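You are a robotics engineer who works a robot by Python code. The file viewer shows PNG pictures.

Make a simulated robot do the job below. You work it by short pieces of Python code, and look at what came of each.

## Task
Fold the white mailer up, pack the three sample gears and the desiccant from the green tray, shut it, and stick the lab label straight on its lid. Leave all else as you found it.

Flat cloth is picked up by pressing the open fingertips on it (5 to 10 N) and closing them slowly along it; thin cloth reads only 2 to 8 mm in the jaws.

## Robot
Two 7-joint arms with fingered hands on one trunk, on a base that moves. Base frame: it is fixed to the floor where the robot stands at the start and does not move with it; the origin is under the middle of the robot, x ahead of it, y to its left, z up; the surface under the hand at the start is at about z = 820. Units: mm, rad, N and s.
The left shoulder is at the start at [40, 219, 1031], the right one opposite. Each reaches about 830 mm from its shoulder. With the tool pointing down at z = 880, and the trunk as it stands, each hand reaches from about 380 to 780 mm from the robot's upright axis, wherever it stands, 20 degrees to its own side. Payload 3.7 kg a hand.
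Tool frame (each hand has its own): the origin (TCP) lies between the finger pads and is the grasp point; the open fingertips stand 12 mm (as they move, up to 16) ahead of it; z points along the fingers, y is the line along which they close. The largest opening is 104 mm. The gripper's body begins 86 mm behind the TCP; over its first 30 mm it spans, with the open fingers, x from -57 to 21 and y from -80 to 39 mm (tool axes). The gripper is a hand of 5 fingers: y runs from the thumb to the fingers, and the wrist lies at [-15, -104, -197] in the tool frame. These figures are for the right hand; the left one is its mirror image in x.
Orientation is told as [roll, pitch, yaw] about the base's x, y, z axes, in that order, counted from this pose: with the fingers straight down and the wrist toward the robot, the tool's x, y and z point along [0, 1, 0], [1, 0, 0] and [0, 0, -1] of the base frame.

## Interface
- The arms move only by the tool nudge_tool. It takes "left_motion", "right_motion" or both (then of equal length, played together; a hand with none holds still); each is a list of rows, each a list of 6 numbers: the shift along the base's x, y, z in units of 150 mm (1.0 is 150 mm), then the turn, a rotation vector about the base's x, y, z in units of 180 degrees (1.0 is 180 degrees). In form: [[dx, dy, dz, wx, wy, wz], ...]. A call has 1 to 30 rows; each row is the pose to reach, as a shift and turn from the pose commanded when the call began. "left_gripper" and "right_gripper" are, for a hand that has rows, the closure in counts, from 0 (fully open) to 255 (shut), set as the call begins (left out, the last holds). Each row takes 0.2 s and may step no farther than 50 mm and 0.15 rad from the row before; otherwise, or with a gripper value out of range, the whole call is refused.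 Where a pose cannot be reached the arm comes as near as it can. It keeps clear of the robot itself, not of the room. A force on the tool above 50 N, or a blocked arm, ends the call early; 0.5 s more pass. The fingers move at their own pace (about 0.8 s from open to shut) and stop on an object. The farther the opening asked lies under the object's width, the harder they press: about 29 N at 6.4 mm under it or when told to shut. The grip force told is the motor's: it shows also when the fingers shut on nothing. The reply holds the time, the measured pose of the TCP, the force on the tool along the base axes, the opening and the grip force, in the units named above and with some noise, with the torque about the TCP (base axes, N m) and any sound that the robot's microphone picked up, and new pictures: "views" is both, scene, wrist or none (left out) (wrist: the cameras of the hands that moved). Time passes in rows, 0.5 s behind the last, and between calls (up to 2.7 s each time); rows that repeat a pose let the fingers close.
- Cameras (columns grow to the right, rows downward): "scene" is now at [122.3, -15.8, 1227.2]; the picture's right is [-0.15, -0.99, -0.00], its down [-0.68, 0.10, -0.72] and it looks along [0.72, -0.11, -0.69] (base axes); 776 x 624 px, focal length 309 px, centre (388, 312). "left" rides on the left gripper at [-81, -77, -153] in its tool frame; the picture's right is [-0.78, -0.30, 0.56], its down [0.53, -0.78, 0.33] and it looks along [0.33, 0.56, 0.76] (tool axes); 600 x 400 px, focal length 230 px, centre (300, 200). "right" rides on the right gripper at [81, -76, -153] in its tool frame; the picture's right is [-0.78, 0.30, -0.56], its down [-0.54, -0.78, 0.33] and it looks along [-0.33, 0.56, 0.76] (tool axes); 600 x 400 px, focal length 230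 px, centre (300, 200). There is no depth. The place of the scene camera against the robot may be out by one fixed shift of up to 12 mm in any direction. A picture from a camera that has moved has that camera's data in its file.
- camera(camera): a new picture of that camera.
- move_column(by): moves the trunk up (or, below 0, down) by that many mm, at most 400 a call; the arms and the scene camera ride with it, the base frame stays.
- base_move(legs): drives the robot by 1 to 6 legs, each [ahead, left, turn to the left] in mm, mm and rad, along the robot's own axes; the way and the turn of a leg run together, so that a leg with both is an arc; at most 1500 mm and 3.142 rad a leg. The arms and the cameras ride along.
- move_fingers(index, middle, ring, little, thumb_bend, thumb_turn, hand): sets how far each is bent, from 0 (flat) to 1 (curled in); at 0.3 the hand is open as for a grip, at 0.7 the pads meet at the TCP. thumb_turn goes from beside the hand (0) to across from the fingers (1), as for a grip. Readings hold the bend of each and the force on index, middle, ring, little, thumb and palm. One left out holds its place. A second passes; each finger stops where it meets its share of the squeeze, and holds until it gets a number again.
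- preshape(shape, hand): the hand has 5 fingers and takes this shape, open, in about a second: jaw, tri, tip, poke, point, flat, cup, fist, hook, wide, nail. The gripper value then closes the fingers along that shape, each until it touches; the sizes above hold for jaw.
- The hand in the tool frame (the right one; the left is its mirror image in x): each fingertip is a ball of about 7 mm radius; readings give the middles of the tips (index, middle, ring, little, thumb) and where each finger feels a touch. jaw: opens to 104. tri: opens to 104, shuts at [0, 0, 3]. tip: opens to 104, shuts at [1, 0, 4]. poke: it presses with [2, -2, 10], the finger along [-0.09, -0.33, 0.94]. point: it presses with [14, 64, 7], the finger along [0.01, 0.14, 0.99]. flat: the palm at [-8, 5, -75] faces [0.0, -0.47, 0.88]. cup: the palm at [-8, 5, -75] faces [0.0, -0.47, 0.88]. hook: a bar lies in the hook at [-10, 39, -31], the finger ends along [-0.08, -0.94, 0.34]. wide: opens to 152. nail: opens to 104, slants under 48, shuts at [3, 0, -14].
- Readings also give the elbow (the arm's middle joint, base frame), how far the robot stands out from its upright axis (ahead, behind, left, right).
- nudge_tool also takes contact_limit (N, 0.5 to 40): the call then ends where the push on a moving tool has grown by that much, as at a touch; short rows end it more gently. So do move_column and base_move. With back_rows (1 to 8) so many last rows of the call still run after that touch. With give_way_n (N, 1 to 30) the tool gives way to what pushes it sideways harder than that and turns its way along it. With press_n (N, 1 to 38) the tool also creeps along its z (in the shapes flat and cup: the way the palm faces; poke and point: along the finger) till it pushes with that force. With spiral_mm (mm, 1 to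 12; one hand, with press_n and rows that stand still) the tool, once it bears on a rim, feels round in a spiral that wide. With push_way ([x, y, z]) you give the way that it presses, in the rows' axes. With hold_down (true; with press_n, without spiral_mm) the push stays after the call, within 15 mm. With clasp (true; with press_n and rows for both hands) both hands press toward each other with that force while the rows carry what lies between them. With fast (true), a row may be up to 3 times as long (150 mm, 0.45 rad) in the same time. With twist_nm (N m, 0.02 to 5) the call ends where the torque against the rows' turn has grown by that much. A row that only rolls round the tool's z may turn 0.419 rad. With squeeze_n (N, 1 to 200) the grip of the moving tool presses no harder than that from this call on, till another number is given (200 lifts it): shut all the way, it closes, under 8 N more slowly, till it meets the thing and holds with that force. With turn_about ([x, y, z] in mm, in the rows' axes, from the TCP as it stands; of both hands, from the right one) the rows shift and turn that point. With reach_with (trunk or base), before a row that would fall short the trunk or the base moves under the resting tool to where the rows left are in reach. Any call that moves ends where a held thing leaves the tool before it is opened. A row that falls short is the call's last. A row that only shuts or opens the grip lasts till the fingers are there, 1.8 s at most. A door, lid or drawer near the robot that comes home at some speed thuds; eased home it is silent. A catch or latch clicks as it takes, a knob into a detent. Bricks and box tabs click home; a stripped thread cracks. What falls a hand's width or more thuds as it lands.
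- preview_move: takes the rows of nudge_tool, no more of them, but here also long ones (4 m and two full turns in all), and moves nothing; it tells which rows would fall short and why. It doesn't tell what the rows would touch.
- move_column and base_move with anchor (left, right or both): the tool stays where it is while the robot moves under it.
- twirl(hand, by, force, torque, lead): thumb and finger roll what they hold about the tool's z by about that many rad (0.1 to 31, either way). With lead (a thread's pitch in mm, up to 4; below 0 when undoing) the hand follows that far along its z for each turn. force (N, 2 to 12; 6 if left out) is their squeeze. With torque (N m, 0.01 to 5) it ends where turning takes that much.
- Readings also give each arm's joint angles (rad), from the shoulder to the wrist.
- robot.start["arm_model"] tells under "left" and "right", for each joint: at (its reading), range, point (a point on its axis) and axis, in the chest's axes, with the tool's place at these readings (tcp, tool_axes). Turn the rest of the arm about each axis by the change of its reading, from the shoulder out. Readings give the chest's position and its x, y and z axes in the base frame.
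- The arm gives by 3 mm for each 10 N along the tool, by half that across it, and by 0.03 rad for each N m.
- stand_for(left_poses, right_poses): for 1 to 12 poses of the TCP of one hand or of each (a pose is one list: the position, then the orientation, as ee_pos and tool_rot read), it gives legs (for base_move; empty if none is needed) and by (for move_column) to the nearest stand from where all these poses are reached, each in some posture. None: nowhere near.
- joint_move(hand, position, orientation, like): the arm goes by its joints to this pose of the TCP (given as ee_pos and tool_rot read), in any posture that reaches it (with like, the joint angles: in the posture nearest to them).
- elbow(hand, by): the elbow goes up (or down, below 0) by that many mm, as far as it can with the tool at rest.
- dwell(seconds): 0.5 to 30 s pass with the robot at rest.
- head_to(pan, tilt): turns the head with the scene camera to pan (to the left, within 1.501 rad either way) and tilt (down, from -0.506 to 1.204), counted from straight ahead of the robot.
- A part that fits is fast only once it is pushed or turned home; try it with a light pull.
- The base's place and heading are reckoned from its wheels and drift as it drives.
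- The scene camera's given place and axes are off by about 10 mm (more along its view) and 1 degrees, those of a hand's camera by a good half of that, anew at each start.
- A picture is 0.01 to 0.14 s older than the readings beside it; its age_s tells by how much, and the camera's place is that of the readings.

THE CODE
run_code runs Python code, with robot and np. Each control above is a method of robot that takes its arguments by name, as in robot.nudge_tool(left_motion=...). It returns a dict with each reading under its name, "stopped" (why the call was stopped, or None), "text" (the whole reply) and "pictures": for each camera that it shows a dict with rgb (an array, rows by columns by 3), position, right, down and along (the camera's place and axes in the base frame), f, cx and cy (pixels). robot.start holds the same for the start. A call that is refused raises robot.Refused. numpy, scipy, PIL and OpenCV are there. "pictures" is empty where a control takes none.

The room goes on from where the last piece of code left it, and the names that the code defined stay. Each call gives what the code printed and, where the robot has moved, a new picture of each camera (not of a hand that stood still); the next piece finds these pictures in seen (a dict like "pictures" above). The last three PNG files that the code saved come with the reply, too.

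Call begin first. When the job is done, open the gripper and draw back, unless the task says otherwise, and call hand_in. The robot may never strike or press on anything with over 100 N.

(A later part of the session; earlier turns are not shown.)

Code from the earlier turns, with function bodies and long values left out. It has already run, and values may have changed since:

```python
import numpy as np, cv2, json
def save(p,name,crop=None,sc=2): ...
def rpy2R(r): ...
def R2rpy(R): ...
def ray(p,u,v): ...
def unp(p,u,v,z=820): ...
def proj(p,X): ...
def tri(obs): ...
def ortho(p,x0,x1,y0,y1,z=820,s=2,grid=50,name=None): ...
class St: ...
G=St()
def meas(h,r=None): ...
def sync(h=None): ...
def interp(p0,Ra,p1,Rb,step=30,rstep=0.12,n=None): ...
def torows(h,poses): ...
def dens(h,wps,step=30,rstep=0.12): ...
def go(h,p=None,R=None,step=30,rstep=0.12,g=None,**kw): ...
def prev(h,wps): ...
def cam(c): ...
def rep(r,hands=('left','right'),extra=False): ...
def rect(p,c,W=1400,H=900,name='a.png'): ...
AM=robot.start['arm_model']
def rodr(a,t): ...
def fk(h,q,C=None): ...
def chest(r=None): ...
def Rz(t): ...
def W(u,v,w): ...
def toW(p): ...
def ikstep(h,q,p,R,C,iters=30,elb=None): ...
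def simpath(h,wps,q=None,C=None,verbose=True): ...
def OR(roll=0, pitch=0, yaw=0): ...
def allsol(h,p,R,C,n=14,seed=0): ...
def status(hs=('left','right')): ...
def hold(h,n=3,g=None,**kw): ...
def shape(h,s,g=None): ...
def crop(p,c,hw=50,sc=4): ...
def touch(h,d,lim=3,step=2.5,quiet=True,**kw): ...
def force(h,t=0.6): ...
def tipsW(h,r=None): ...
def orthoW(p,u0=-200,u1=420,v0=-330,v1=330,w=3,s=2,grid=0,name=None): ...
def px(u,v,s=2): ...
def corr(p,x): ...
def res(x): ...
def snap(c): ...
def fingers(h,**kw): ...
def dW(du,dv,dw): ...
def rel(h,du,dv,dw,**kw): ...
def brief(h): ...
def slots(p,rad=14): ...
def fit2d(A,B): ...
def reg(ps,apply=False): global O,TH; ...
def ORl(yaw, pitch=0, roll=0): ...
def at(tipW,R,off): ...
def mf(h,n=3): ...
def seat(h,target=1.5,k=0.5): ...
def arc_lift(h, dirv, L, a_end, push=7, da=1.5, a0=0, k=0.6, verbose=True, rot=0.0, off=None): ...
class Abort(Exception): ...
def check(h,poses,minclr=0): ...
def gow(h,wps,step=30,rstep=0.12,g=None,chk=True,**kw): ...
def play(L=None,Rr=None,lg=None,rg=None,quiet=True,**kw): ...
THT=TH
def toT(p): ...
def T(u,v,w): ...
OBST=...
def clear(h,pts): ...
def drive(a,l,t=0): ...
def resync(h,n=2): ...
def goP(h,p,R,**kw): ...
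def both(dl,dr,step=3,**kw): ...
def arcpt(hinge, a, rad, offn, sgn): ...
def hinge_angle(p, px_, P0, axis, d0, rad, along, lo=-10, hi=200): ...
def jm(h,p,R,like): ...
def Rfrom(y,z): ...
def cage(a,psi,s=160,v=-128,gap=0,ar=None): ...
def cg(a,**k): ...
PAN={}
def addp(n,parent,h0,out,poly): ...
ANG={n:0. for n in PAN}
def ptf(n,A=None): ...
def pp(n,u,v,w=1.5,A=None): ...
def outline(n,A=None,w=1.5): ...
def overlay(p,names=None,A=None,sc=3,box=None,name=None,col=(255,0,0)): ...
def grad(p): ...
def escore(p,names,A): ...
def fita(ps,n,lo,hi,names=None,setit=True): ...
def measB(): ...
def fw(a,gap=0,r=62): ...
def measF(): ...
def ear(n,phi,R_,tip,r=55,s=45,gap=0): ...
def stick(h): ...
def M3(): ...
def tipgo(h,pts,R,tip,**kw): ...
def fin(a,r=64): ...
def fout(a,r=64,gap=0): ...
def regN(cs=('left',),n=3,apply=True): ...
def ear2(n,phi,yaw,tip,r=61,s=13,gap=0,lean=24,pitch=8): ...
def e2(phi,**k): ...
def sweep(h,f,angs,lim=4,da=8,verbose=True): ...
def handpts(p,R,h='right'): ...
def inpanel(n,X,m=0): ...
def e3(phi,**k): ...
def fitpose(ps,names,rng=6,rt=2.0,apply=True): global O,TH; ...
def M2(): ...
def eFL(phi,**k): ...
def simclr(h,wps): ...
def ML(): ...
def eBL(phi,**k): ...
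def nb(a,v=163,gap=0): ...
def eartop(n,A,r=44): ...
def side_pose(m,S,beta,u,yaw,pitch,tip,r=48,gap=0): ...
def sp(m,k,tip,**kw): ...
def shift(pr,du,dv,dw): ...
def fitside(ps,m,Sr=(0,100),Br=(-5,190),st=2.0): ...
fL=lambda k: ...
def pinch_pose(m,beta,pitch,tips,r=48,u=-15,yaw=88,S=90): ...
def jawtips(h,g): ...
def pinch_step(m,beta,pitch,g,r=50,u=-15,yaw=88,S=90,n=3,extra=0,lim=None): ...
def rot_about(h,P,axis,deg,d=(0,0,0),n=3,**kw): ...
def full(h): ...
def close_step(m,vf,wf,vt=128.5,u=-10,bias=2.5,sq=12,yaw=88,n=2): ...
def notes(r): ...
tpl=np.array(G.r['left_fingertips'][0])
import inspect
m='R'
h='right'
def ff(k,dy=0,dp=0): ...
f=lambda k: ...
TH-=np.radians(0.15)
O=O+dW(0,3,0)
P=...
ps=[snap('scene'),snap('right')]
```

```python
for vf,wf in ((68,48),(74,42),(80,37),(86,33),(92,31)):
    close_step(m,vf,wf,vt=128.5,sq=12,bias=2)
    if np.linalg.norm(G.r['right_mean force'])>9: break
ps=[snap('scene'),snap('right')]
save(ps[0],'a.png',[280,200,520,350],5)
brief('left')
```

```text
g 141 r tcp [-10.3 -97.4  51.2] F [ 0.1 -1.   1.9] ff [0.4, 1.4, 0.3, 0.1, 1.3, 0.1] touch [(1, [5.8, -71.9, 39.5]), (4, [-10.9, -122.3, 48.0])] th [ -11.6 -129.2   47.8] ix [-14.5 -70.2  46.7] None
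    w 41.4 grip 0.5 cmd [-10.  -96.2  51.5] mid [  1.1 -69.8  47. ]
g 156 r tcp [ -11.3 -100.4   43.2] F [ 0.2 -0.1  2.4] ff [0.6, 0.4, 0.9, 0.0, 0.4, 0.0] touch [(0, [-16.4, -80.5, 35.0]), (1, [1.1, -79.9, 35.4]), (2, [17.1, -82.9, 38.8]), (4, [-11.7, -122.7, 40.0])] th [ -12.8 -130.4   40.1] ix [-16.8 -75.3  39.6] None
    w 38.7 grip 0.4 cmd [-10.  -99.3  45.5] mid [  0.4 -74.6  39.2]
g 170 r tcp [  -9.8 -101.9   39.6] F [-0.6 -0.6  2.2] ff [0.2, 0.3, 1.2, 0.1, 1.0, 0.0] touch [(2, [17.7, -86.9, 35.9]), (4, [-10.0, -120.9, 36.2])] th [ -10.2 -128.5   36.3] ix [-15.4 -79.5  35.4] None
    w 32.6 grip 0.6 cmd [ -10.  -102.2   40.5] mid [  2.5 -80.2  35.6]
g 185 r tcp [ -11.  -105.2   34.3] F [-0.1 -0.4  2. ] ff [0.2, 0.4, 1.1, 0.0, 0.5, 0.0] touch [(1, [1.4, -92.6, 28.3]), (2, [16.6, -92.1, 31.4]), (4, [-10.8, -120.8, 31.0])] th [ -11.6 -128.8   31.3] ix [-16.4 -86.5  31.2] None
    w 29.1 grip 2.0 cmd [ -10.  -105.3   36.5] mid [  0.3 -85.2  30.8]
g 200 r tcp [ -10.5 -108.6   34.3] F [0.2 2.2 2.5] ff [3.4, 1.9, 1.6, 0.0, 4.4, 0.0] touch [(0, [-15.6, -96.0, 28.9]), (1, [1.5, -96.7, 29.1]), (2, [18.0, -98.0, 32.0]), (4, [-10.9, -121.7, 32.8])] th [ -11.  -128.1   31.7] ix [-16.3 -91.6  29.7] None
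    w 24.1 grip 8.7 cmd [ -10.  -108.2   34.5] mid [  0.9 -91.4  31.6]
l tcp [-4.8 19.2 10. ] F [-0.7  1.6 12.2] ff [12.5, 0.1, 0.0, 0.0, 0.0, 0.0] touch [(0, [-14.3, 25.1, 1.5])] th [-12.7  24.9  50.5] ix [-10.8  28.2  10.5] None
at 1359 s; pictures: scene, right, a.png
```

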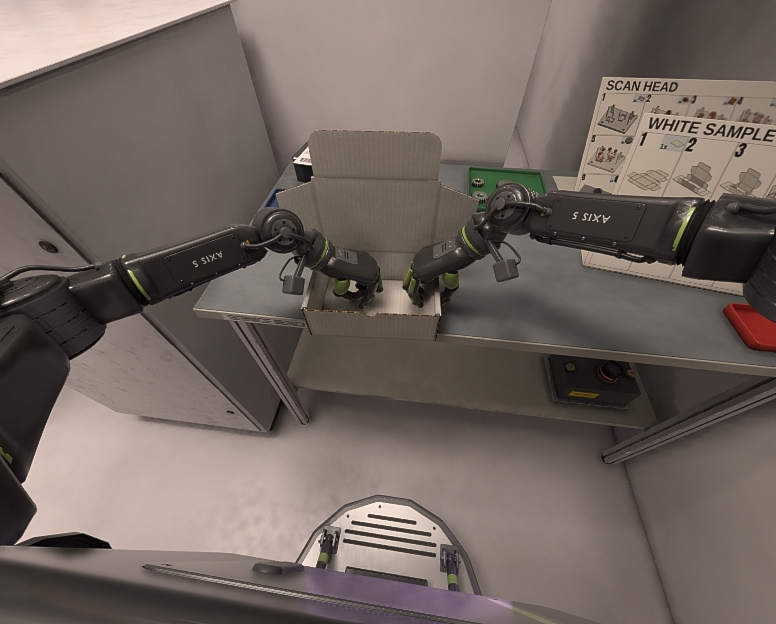

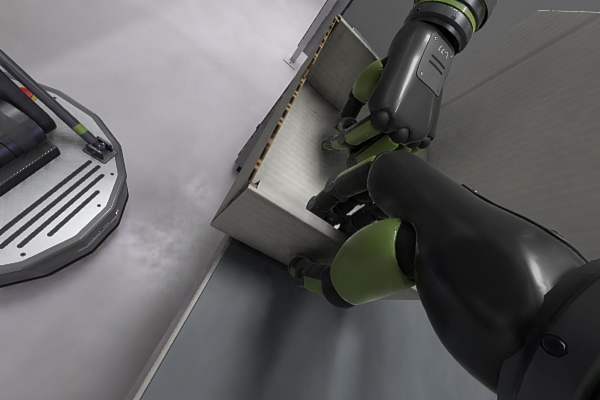

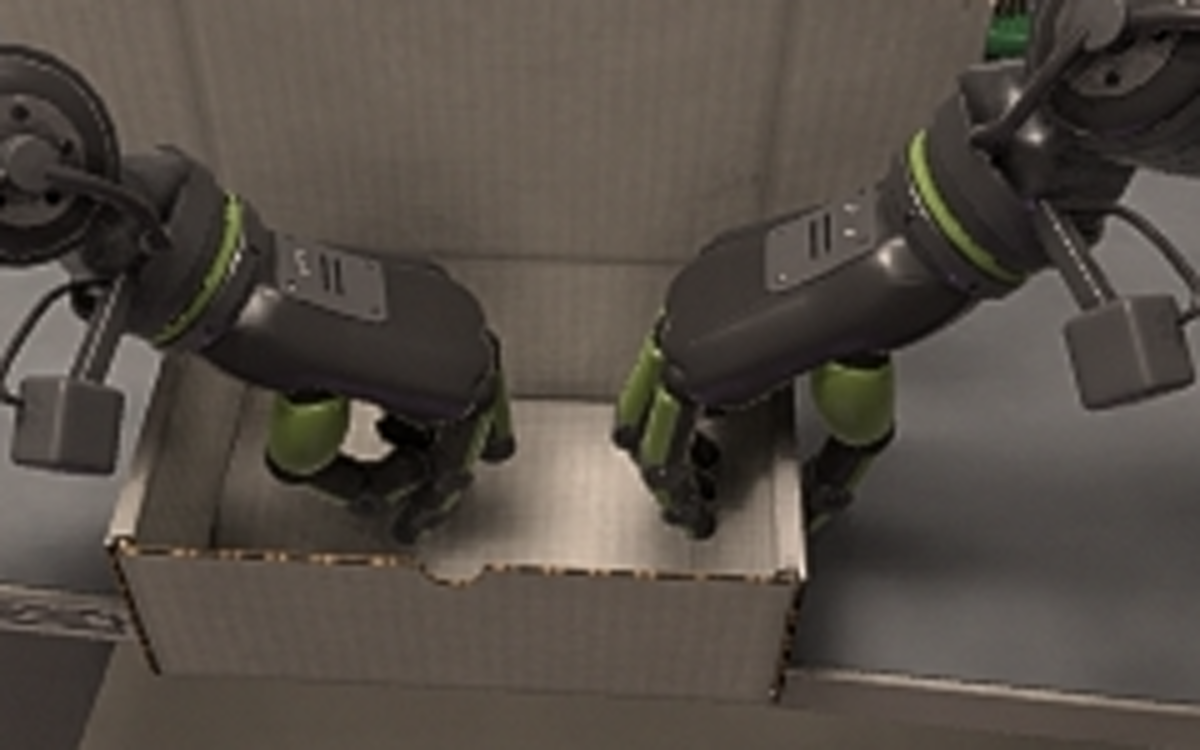

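```python
for vf,wf,sq in ((95,31,18),(98,31,24),(100,31.5,24),(102,31.5,29),(105,31.5,24)):
    close_step(m,vf,wf,vt=128.5,sq=sq,bias=1.5)
    if np.linalg.norm(G.r['right_mean force'])>12: break
brief('left')
```

```text
g 207 r tcp [ -10.6 -109.1   34.4] F [1.  3.5 3.4] ff [5.7, 4.3, 1.1, 0.4, 7.8, 0.1] touch [(0, [-16.9, -97.2, 29.4]), (1, [1.1, -97.5, 28.9]), (2, [17.8, -97.9, 32.0]), (3, [32.0, -101.6, 44.9]), (4, [-11.2, -122.4, 31.5])] th [ -10.2 -128.4   31.9] ix [-17.7 -91.9  29.4] None
    w 20.7 grip 7.7 cmd [ -10.  -110.2   34.5] mid [  1.2 -92.3  30.6]
g 215 r tcp [ -11.2 -110.4   32.5] F [0.3 3.4 3.5] ff [8.3, 4.8, 2.7, 1.6, 13.6, 0.0] touch [(0, [-16.1, -101.1, 27.8]), (1, [0.1, -100.6, 29.1]), (2, [16.6, -100.8, 30.4]), (3, [31.7, -104.3, 43.3]), (4, [-11.9, -122.0, 29.3])] th [ -12.4 -127.6   28.9] ix [-17.  -96.3  29.2] None
    w 18.5 grip 13.9 cmd [ -10.  -111.8   34.5] mid [ -0.4 -95.9  29.1]
g 219 r tcp [ -11.1 -111.3   32.8] F [0.1 5.  1.6] ff [8.2, 4.8, 2.3, 1.3, 11.7, 0.1] touch [(0, [-15.5, -101.0, 27.8]), (1, [-0.2, -101.5, 28.6]), (2, [16.2, -101.9, 30.9]), (3, [32.0, -104.7, 43.0]), (4, [-11.1, -123.1, 29.4])] th [ -12.2 -128.5   29.2] ix [-15.4 -98.   29.4] None
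    w 18.4 grip 16.0 cmd [ -10.  -112.7   35. ] mid [ -0.3 -96.8  29.4]
g 224 r tcp [ -11.3 -112.4   33.5] F [-0.4  5.   2.5] ff [4.6, 2.3, 1.7, 2.3, 5.4, 0.1] touch [(0, [-18.1, -105.6, 28.2]), (1, [-0.4, -105.1, 29.3]), (2, [16.7, -104.7, 33.2]), (3, [31.1, -106.7, 44.5]), (4, [-11.6, -122.7, 31.9])] th [ -11.1 -128.6   30.4] ix [ -17.  -100.2   30.3] None
    w 16.0 grip 14.4 cmd [ -10.  -113.8   35. ] mid [   0.2 -100.1   30.5]
   *** heard click, click
   SOUND heard: click, click
g 232 r tcp [ -11.1 -116.4   33. ] F [0.7 0.9 1.4] ff [2.5, 0.9, 0.5, 1.6, 3.9, 0.1] touch [(0, [-16.9, -113.2, 29.3]), (1, [-0.6, -112.9, 30.2]), (2, [15.8, -112.8, 32.9]), (3, [31.4, -113.5, 44.5]), (4, [-11.2, -122.7, 30.8])] th [ -11.3 -128.6   29.2] ix [ -17.6 -108.3   30.6] None
    w 7.9 grip 3.3 cmd [ -10.  -115.2   35. ] mid [  -0.  -107.    30.1]
l tcp [-3.8 17.   9.5] F [-0.1  2.  11.9] ff [11.7, 0.0, 0.0, 0.1, 0.0, 0.0] touch [(0, [-11.8, 23.9, 2.5])] th [-11.5  22.7  50.1] ix [-10.   24.9  10.4] None
at 1370 s; pictures: scene, right
```

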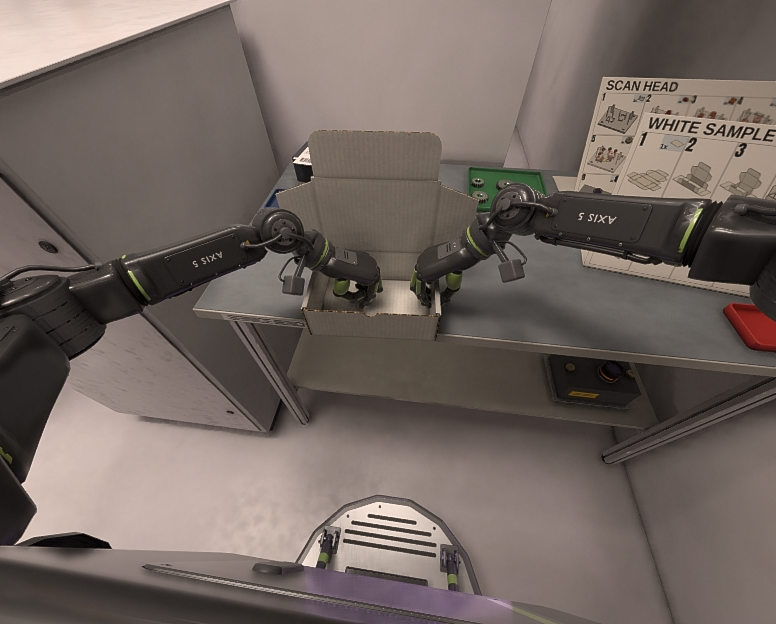

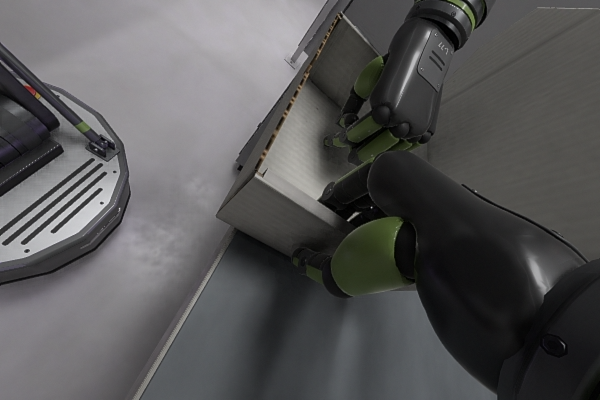

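```python
hold(h,2,g=195,squeeze_n=20);mf(h);full(h)
gow(h,[shift(G.cmd[h],0,0,80)],step=10,contact_limit=5);brief(h)
O=O+dW(0,-3,0)
gow(h,[(W(-40,-230,170),ORl(50,-10))]);status([h])
ps=[snap('scene'),snap('right')]
ANG.update({'SR':90.,'sR':90.,'IR':90.})
fitpose(ps,['F','B','lid','tuck','wR','wL','SR','base'],rng=4,rt=1)
overlay(ps[0],name='a.png',sc=5,box=[270,120,500,350])
overlay(ps[1],name='b.png',sc=3)
```

```text
*** heard click, click
   SOUND heard: click, click
r tcp [ -11.4 -115.3   33. ] F [ 0.2  0.2 -0.1] ff [0.1, 0.0, 0.0, 0.0, 0.0, 0.0] touch [] th [ -11.9 -135.5   30.3] ix [-16.9 -96.5  30. ] None
    w 26.0 grip 0.1 cmd [ -10.  -115.2   35. ] mid [ -1.3 -97.2  28.8]
r tcp [ -12.1 -115.8  112.7] F [ 0.  -0.1  0. ] ff [0.0, 0.0, 0.1, 0.0, 0.0, 0.1] touch [] th [ -12.7 -136.   110.1] ix [-17.7 -97.  109.7] None
right tcp [ -40.5 -232.7  166.7] rpy [ 0.1 -9.6 50.5] elbow [-338. -529.  407.] wrist [-116. -347.  345.] clr 256 q [ 2.1   0.99 -2.16  1.91 -1.16  0.55  2.9 ]
pose [-2.25 -1.5  -0.1 ] gain 1.08
at 1378 s; pictures: scene, right, a.png, b.png
```

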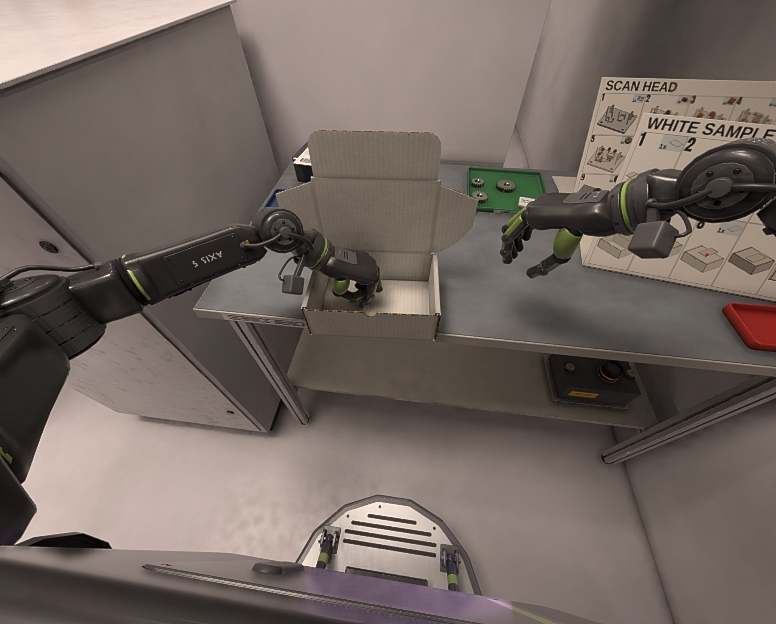

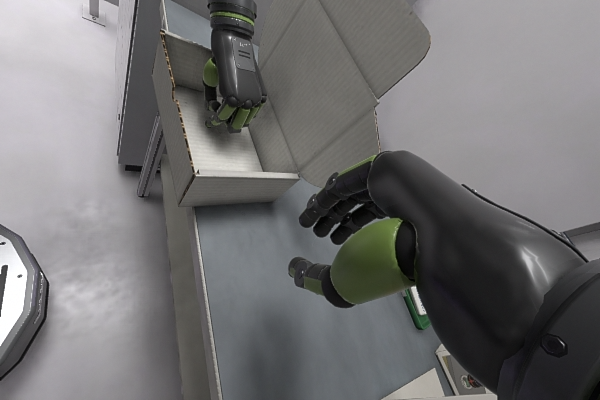

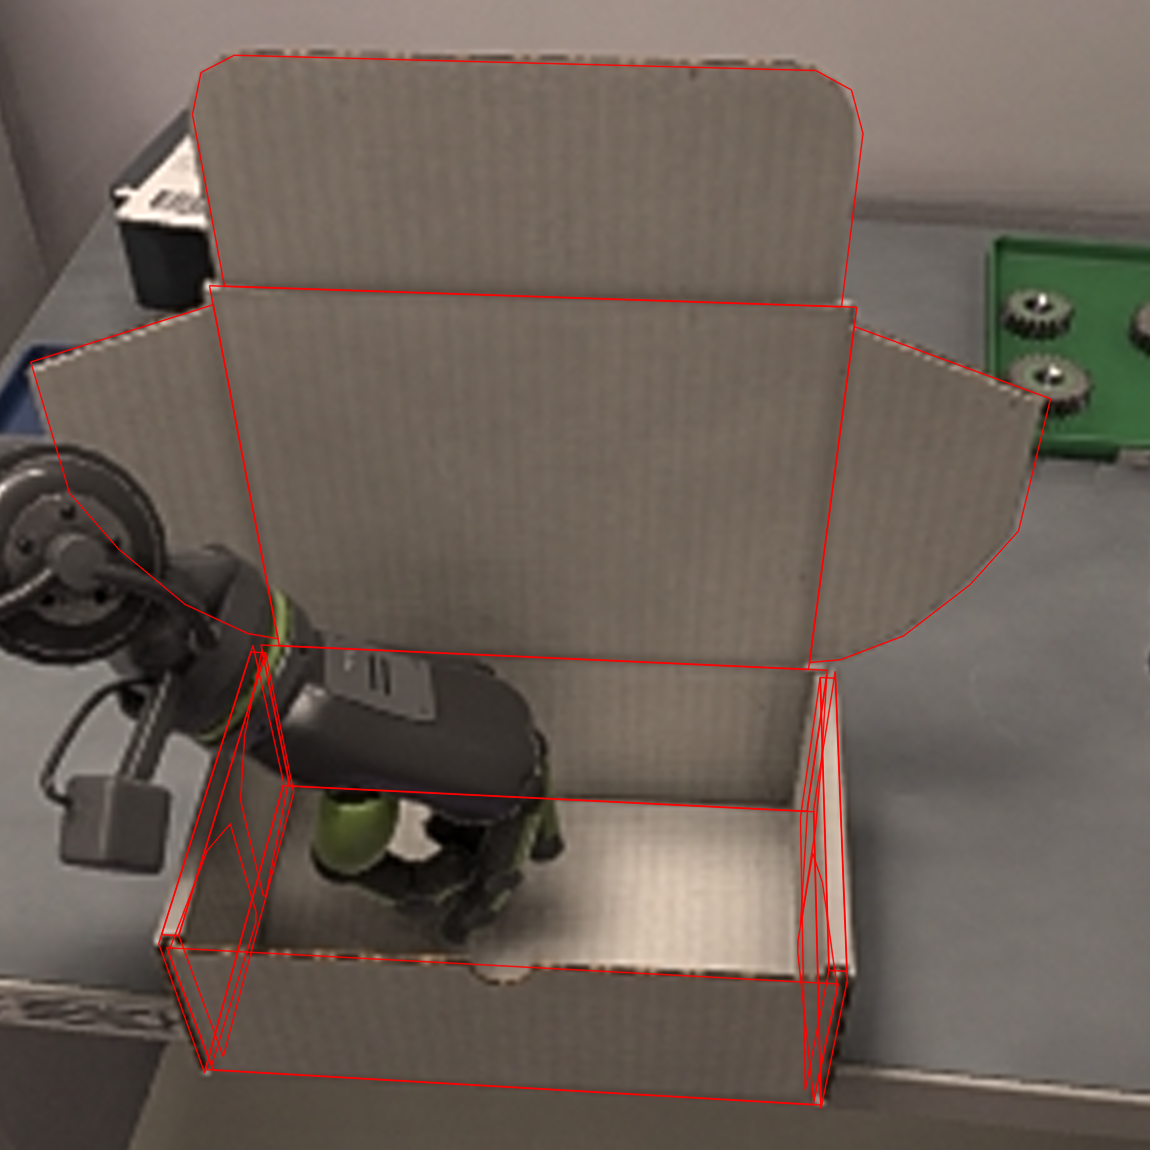

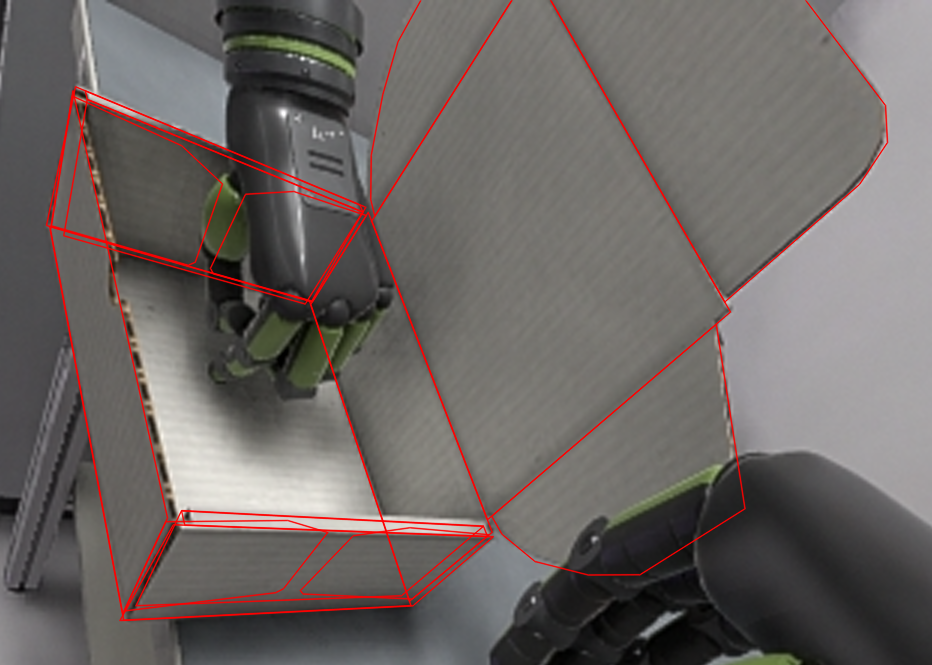

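```python
sync('left')
gow('left',[shift(G.cmd['left'],0,0,25)],step=8);resync('left');brief('left')
gow('left',[shift(G.cmd['left'],-10,0,95)],step=20);status(['left'])
pl=snap('left');save(pl,'a.png',sc=2)
for n in ('wR','tuck','lid','F'): print(n,PAN[n])
print(AM['right']['range'])
```

```text
l tcp [-4.7 20.7 28.9] F [-0.3 -0.4 -0.4] ff [0.0, 0.1, 0.0, 0.0, 0.0, 0.0] touch [] th [-12.4  26.2  69.5] ix [-6.7 20.5 25.9] None
left tcp [-13.2  22.6 124.6] rpy [ -0.1  -6.  -77.4] elbow [-218.  366.  263.] wrist [-27. 149. 310.] clr 84 q [ 1.31  0.77 -1.23  1.69 -1.42  1.07  2.66]
wR {'parent': 'lid', 'h0': array([   0., -107.]), 'out': array([ 0., -1.]), 'poly': array([[ 158., -107.],
       [ 160., -119.],
       [ 173., -142.],
       [ 198., -163.],
       [ 222., -176.],
       [ 274., -176.],
       [ 297., -107.]])}
tuck {'parent': 'lid', 'h0': array([303.5,   0. ]), 'out': array([1., 0.]), 'poly': array([[ 303.5, -102. ],
       [ 357. , -102. ],
       [ 369. ,  -97. ],
       [ 374. ,  -86. ],
       [ 374. ,   86. ],
       [ 369. ,   97. ],
       [ 357. ,  102. ],
       [ 303.5,  102. ]])}
lid {'parent': 'B', 'h0': array([154.5,   0. ]), 'out': array([1., 0.]), 'poly': array([[ 154.5, -107. ],
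       [ 303.5, -107. ],
       [ 303.5,  107. ],
       [ 154.5,  107. ]])}
F {'parent': 'base', 'h0': array([-76.5,   0. ]), 'out': array([-1.,  0.]), 'poly': array([[ -76.5, -114.5],
       [-154.5, -114.5],
       [-154.5,  114.5],
       [ -76.5,  114.5]])}
[[-1.15192, 2.96706], [-0.40143, 2.56563], [-2.56563, 2.56563], [0.03491, 2.51327], [-2.86234, 2.86234], [-2.00713, 2.00713], [-3.00197, 3.00197]]
at 1381 s; pictures: scene, left, a.png
```

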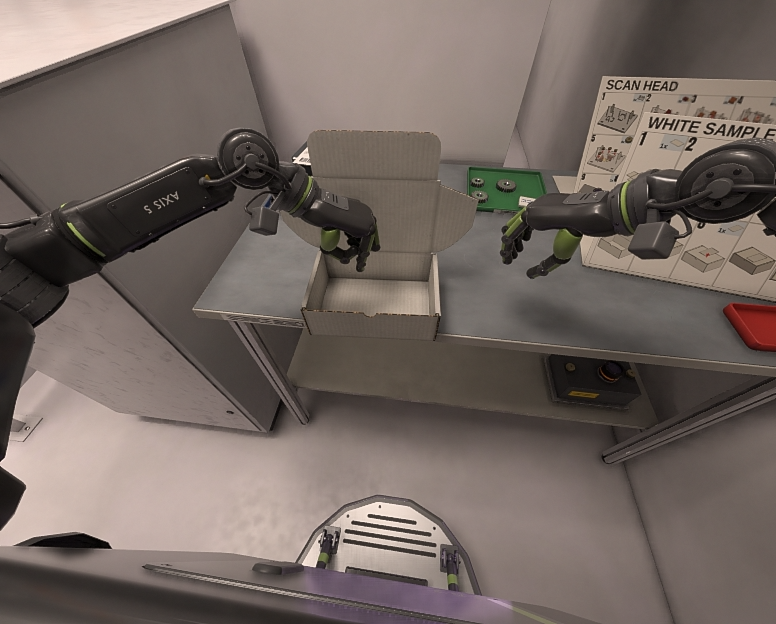

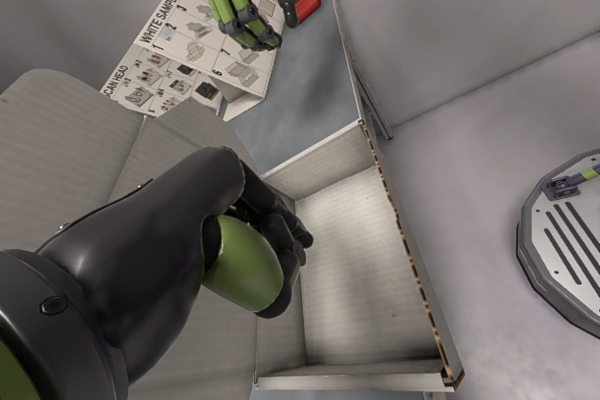

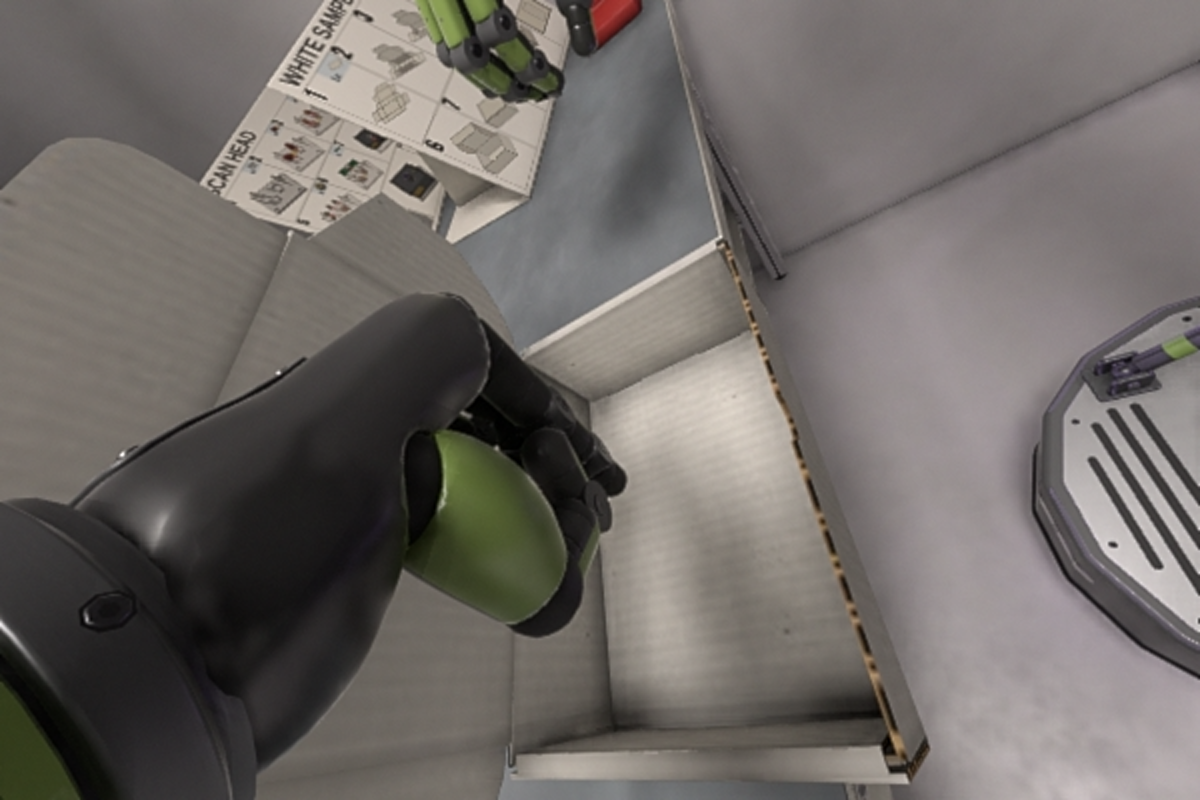

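```python
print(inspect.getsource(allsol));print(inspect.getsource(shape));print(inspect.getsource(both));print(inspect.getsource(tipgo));print(tpl)
RL_=ORl(-30,-30);RR_=ORl(30,-30)
for hh,R_,v,t in (('left',RL_,85,tpl),('right',RR_,-85,tpl*np.array([-1,1,1]))):
    print(hh)
    for u,w in((-130,130),(-100,20),(90,20)):
        print(u,w);r=allsol(hh,at((u,v,w),R_,t),R_)
        print(r)
```

```text
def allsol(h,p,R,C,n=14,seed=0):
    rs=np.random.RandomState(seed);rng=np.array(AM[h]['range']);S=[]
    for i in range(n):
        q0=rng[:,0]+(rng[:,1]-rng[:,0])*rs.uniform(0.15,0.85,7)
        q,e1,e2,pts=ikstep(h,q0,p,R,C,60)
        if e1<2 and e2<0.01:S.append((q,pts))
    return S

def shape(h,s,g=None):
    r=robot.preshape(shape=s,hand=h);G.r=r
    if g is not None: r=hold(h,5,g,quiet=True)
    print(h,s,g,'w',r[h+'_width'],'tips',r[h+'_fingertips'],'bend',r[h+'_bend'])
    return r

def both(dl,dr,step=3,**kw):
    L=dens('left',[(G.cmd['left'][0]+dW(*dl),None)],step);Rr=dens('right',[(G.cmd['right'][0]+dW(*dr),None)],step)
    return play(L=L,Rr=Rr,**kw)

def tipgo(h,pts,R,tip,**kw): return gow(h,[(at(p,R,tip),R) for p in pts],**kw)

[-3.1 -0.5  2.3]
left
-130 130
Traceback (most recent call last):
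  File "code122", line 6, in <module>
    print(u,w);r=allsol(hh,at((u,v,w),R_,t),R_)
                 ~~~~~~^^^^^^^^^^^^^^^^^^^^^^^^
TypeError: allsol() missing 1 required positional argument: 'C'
at 1381 s; pictures: none, as the robot has not moved
```

```python
tpr=tpl*np.array([-1,1,1])
RL_=ORl(-35,-20);RR_=ORl(35,-20)
for hh,R_,v,t in (('left',RL_,85,tpl),('right',RR_,-85,tpr)):
    print(hh)
    w_=[(at((u,v,w),R_,t),R_) for u,w in((-110,130),(-100,20),(90,20))]
    simclr(hh,w_)
    q0=np.array(G.r[hh+'_joint angles']);q0[4]+=np.pi;q0[5]*=-1;q0[6]-=np.pi
    print('flipped');simpath(hh,w_,q=q0)
```

```text
left
 err 91 clr 91 q=[ 1.79  1.45 -1.9   2.19 -1.36  0.45  2.97] elbow=[-386.  484.  323.] wrist=[-168.  291.  289.] [('wL', 145), ('lid', 147)]
 err 101 clr 108 q=[ 1.55  1.14 -2.18  2.33 -0.08 -0.67  1.55] elbow=[-298.  447.  303.] wrist=[-226.  195.  172.] [('wL', 133), ('lid', 134)]
 err 0 clr 80 q=[ 1.66  0.78 -2.19  1.62  0.2  -0.22  1.55] elbow=[-212.  372.  326.] wrist=[-36. 195. 172.] [('wL', 11), ('lid', 12)]
flipped
 err 24 q=[ 1.03  1.25 -1.12  2.41  0.81 -0.83  0.77] elbow=[-339.  464.  264.] wrist=[-209.  201.  282.]
 err 0 q=[ 0.7   1.19 -1.22  2.33  0.25 -0.7   0.99] elbow=[-351.  456.  218.] wrist=[-226.  195.  172.]
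 err 0 q=[ 1.13  0.86 -1.41  1.62  0.88 -0.45  0.47] elbow=[-247.  391.  225.] wrist=[-36. 195. 172.]
right
 err 104 clr 230 q=[ 1.94  0.91 -2.17  2.03 -1.08  0.16  2.9 ] elbow=[-304. -515.  381.] wrist=[-133. -300.  278.] [('wR', 145), ('lid', 147)]
 err 125 clr 138 q=[ 1.68  0.83 -2.17  1.9  -1.21 -0.01  2.9 ] elbow=[-274. -499.  330.] wrist=[-124. -292.  184.] [('wR', 133), ('lid', 134)]
 err 95 clr 117 q=[ 1.73  0.33 -2.34  1.48 -0.02 -0.28  2.05] elbow=[-189. -369.  352.] wrist=[ -36. -195.  172.] [('wR', 11), ('lid', 12)]
flipped
 err 0 q=[ 1.79  0.74 -1.95  2.39  0.46 -0.91  1.48] elbow=[-256. -477.  363.] wrist=[-236. -195.  282.]
 err 0 q=[ 1.46  0.7  -2.02  2.23  0.06 -0.87  1.56] elbow=[-246. -467.  280.] wrist=[-226. -195.  172.]
 err 0 q=[ 1.59  0.42 -2.09  1.48  0.38 -0.31  1.45] elbow=[-197. -395.  313.] wrist=[ -36. -195.  172.]
at 1381 s; pictures: none, as the robot has not moved
```

```python
print(OBST)
def jsim(h,q1,q0=None,n=12):
    C=chest();q0=np.array(G.r[h+'_joint angles']) if q0 is None else q0
    mx=-1e9;mn=1e9;cl=1e9;lo=1e9
    for t in np.linspace(0,1,n):
        p,R,pts,_=fk(h,q0+(q1-q0)*t,C);X=handpts(p,R,h)
        mn=min(mn,min(inpanel(k,X).min() for k in('wL','wR','lid','tuck','F','SL','SR')));cl=min(cl,clear(h,pts));lo=min(lo,toW(p)[2]);mx=max(mx,toW(p)[0])
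    print(h,'panel dist %.0f clr %.0f lowest tcp %.0f max u %.0f'%(mn,cl,lo,mx))
def flipped(q):
    q=np.array(q,float);s=1 if q[4]<0 else -1;q[4]+=s*np.pi;q[5]*=-1;q[6]+=-np.pi if q[6]>0 else np.pi;return q
qa=simpath('left',[(W(-90,170,170),ORl(-75,-15))])
qb=ikstep('left',flipped(qa),W(-110,130,170),ORl(-50,-15),chest(),60);print(qb[:3]);jsim('left',qb[0],qa)
qr=ikstep('right',flipped(G.r['right_joint angles']),W(-110,-160,170),ORl(40,-15),chest(),60);print(qr[:3]);jsim('right',qr[0])
```

```text
[([-308, 430, -900], [445, 1200, 390]), ([-252, -1000, -60], [445, 392, 0]), ([-20, -900, 0], [400, -478, 270]), ([445, -1000, -900], [900, 1000, 2000])]
 err 0 q=[ 1.14  1.35 -1.03  1.95 -1.    1.03  2.33] elbow=[-361.  475.  291.] wrist=[-115.  321.  333.]
(array([ 1.19,  1.43, -1.09,  2.33,  1.5 , -0.77,  0.12]), np.float64(0.0003655010381448439), np.float64(1.7197013092562516e-06))
left panel dist 79 clr 58 lowest tcp 170 max u -9
(array([ 2.17,  0.97, -2.18,  2.36,  0.95, -0.58,  1.02]), np.float64(0.0019124259078378244), np.float64(9.243838994681168e-06))
right panel dist 88 clr 256 lowest tcp 167 max u -38
at 1381 s; pictures: none, as the robot has not moved
```

```python
go('left',W(-90,170,170),ORl(-75,-15));status(['left'])
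jsim('left',qb[0])
jm('left',W(-110,130,170),ORl(-50,-15),qb[0])
q_=ikstep('right',np.array([1.34,1.3,-1.32,2.04,1.46,-.71,.08]),W(-110,-160,170),ORl(40,-15),chest(),60);print(q_[:3]);jsim('right',q_[0])
jm('right',W(-110,-160,170),ORl(40,-15),q_[0])
shape('right','poke');shape('left','poke');resync('left');resync('right')
```

```text
left tcp [-90.2 171.5 169.5] rpy [  0.2 -14.8 -74.8] elbow [-365.  476.  296.] wrist [-117.  321.  335.] clr 59 q [ 1.15  1.36 -1.04  1.96 -1.    1.02  2.33]
left panel dist 80 clr 59 lowest tcp 171 max u -9
None
left tcp [-110.3  129.6  170.4] rpy [ -0.1 -15.1 -49.9] elbow [-383.  483.  308.] wrist [-198.  257.  334.] clr 146 q [ 1.31  1.44 -1.22  2.34  1.52 -0.76  0.12]
(array([ 1.41,  1.04, -1.32,  2.35,  1.07, -0.95,  0.68]), np.float64(0.0006900658185572316), np.float64(5.647547231814067e-06))
right panel dist 82 clr 256 lowest tcp 168 max u -23
None
right tcp [-108.8 -160.2  169.7] rpy [  0. -15.  40.] elbow [-328. -537.  289.] wrist [-217. -269.  335.] clr 312 q [ 1.41  1.04 -1.3   2.35  1.08 -0.96  0.68]
right poke None w 0.1 tips [[2.4, 2.1, 3.6], [-9.5, -2.7, -46.6], [-24.9, -7.1, -52.0], [-37.9, -9.2, -56.7], [13.1, 0.3, -36.1]] bend [0.7, 0.92, 0.93, 0.93, 1.0, 0.9]
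left poke None w 0.0 tips [[-2.0, -0.6, 3.0], [9.4, -4.5, -46.0], [24.1, -6.8, -55.4], [36.4, -8.6, -61.8], [-6.3, -2.8, -41.1]] bend [0.71, 0.93, 0.95, 0.96, 1.0, 1.0]
at 1394 s; pictures: scene, right, left
```

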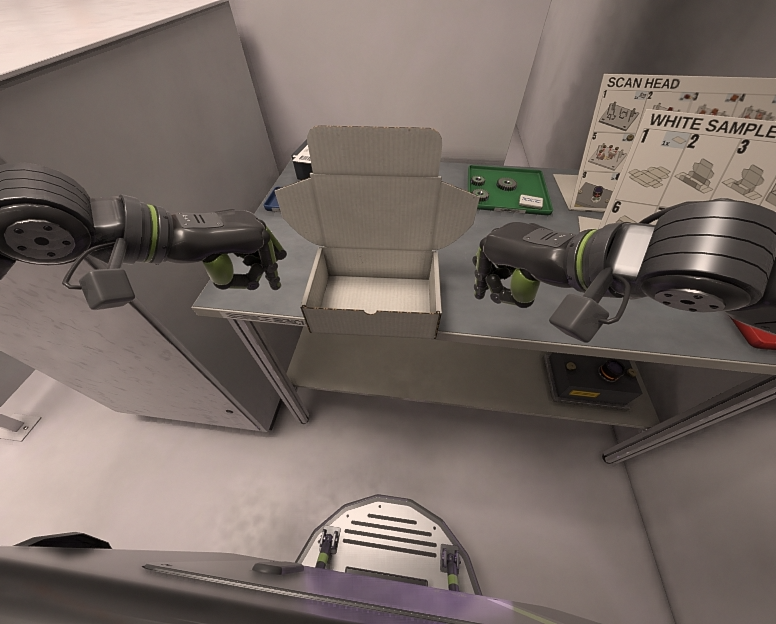

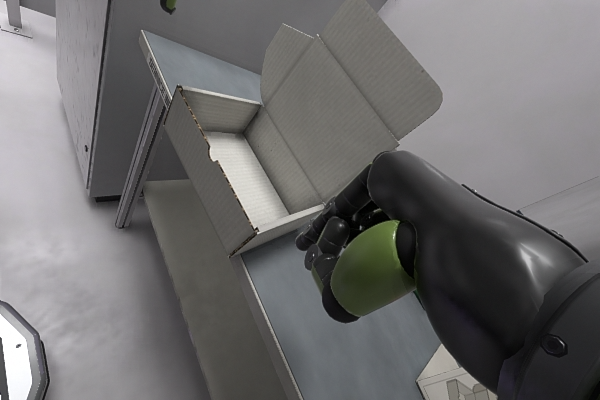

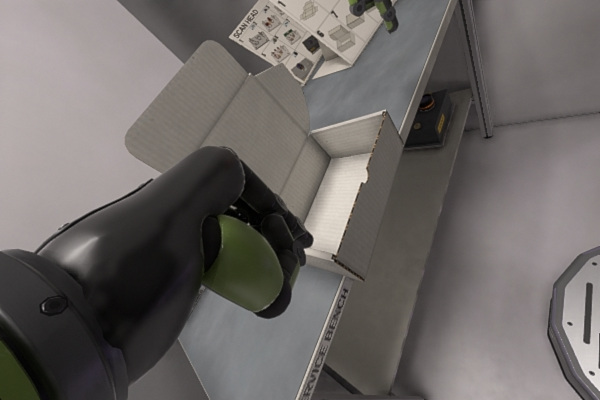

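```python
shape('right','point');tqr=np.array(G.r['right_fingertips'][0]);shape('left','point');tql=np.array(G.r['left_fingertips'][0])
ps=[snap('scene'),snap('right'),snap('left')]
ALLN=['F','B','lid','tuck','wR','wL','SR','SL','base']
fitpose(ps,ALLN,rng=2,rt=1);print(toT(O),np.degrees(TH-THT))
RL_=ORl(-30,-14);RR_=ORl(30,-14)
for hh,R_,v,t in (('left',RL_,95,tql),('right',RR_,-95,tqr)):
    w_=[(at((u,v,w),R_,t),R_) for u,w in((-100,130),(-100,22),(90,22))]
    simclr(hh,w_)
```

```text
right point None w 0.1 tips [[13.5, 65.2, -1.9], [-10.5, -6.2, -54.9], [-24.8, -9.8, -59.3], [-37.9, -11.0, -62.5], [18.6, 31.9, -27.1]] bend [0.27, 0.98, 0.98, 0.97, 1.0, 0.61]
left point None w 0.0 tips [[-14.4, 66.2, -0.8], [10.4, -8.2, -51.7], [25.1, -11.8, -57.0], [37.5, -10.1, -60.8], [-18.8, 33.1, -27.1]] bend [0.26, 0.96, 0.96, 0.96, 0.98, 0.58]
pose [-1.25  0.25  0.4 ] gain 1.02
[-201.23    0.8     0.  ] 3.4875202280582296
 err 42 clr 169 q=[ 1.02  1.46 -1.14  2.44  0.99 -0.78  0.68] elbow=[-390.  487.  291.] wrist=[-223.  246.  279.] [('wL', 182), ('lid', 181)]
 err 38 clr 175 q=[ 0.44  1.37 -1.05  2.46  0.21 -0.74  1.05] elbow=[-397.  481.  243.] wrist=[-270.  227.  171.] [('wL', 184), ('lid', 188)]
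 err 0 clr 99 q=[ 0.87  1.   -1.12  1.81  0.83 -0.67  0.46] elbow=[-296.  424.  198.] wrist=[-80. 227. 171.] [('wL', 11), ('lid', 11)]
 err 12 clr 273 q=[ 1.24  0.92 -1.37  2.48  0.67 -1.18  1.05] elbow=[-307. -512.  249.] wrist=[-256. -225.  279.] [('wR', 181), ('lid', 181)]
 err 7 clr 211 q=[ 0.94  0.92 -1.51  2.38  0.21 -1.02  1.11] elbow=[-337. -511.  190.] wrist=[-269. -226.  170.] [('wR', 183), ('lid', 188)]
 err 0 clr 116 q=[ 1.2   0.66 -1.53  1.69  0.68 -0.67  0.78] elbow=[-256. -455.  220.] wrist=[ -79. -226.  170.] [('wR', 11), ('lid', 10)]
at 1397 s; pictures: scene, right
```

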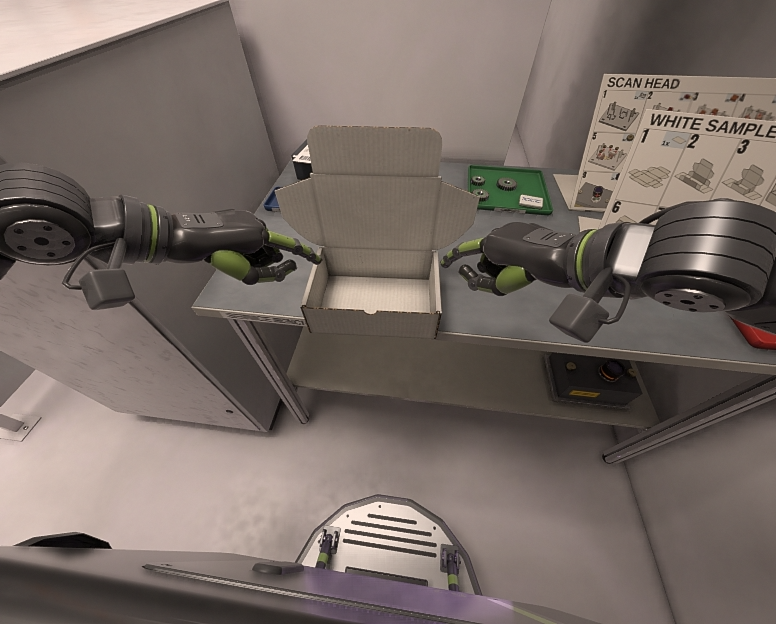

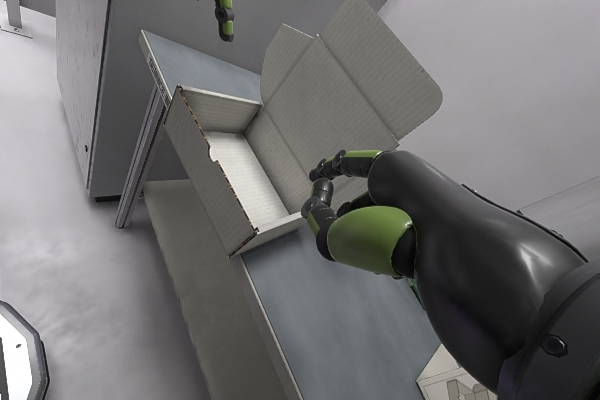

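```python
drive(-70,0)
ps=[snap('scene'),snap('right'),snap('left')]
O_,TH_=O.copy(),TH
x=fitpose(ps,ALLN,rng=6,rt=1)
for hh,R_,v,t in (('left',RL_,95,tql),('right',RR_,-95,tqr)):
    w_=[(at((u,v,w),R_,t),R_) for u,w in((-100,130),(-100,22),(70,22))]
    simclr(hh,w_)
overlay(ps[0],name='a.png',sc=4)
```

```text
chest [-781.38  -70.88  311.7 ] [-316.9, -295.8, -0.09] None
pose [0. 0. 0.] gain 1.00
 err 0 clr 206 q=[ 1.26  1.34 -1.37  2.37  0.85 -0.84  0.81] elbow=[-422.  478.  287.] wrist=[-270.  227.  279.] [('wL', 182), ('lid', 181)]
 err 0 clr 214 q=[ 0.98  1.27 -1.48  2.25  0.39 -0.67  1.02] elbow=[-415.  470.  250.] wrist=[-270.  227.  171.] [('wL', 184), ('lid', 188)]
 err 0 clr 117 q=[ 1.27  0.92 -1.6   1.59  0.96 -0.47  0.53] elbow=[-317.  408.  250.] wrist=[-100.  227.  171.] [('wL', 29), ('lid', 31)]
 err 0 clr 290 q=[ 1.28  0.88 -1.38  2.27  0.73 -1.06  0.94] elbow=[-365. -502.  254.] wrist=[-269. -226.  278.] [('wR', 181), ('lid', 181)]
 err 0 clr 211 q=[ 1.03  0.85 -1.48  2.16  0.39 -0.89  1.  ] elbow=[-382. -495.  199.] wrist=[-269. -226.  170.] [('wR', 183), ('lid', 188)]
 err 0 clr 119 q=[ 1.26  0.57 -1.56  1.46  0.86 -0.58  0.61] elbow=[-304. -427.  228.] wrist=[ -99. -226.  170.] [('wR', 28), ('lid', 30)]
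at 1399 s; pictures: scene, right, left, a.png
```

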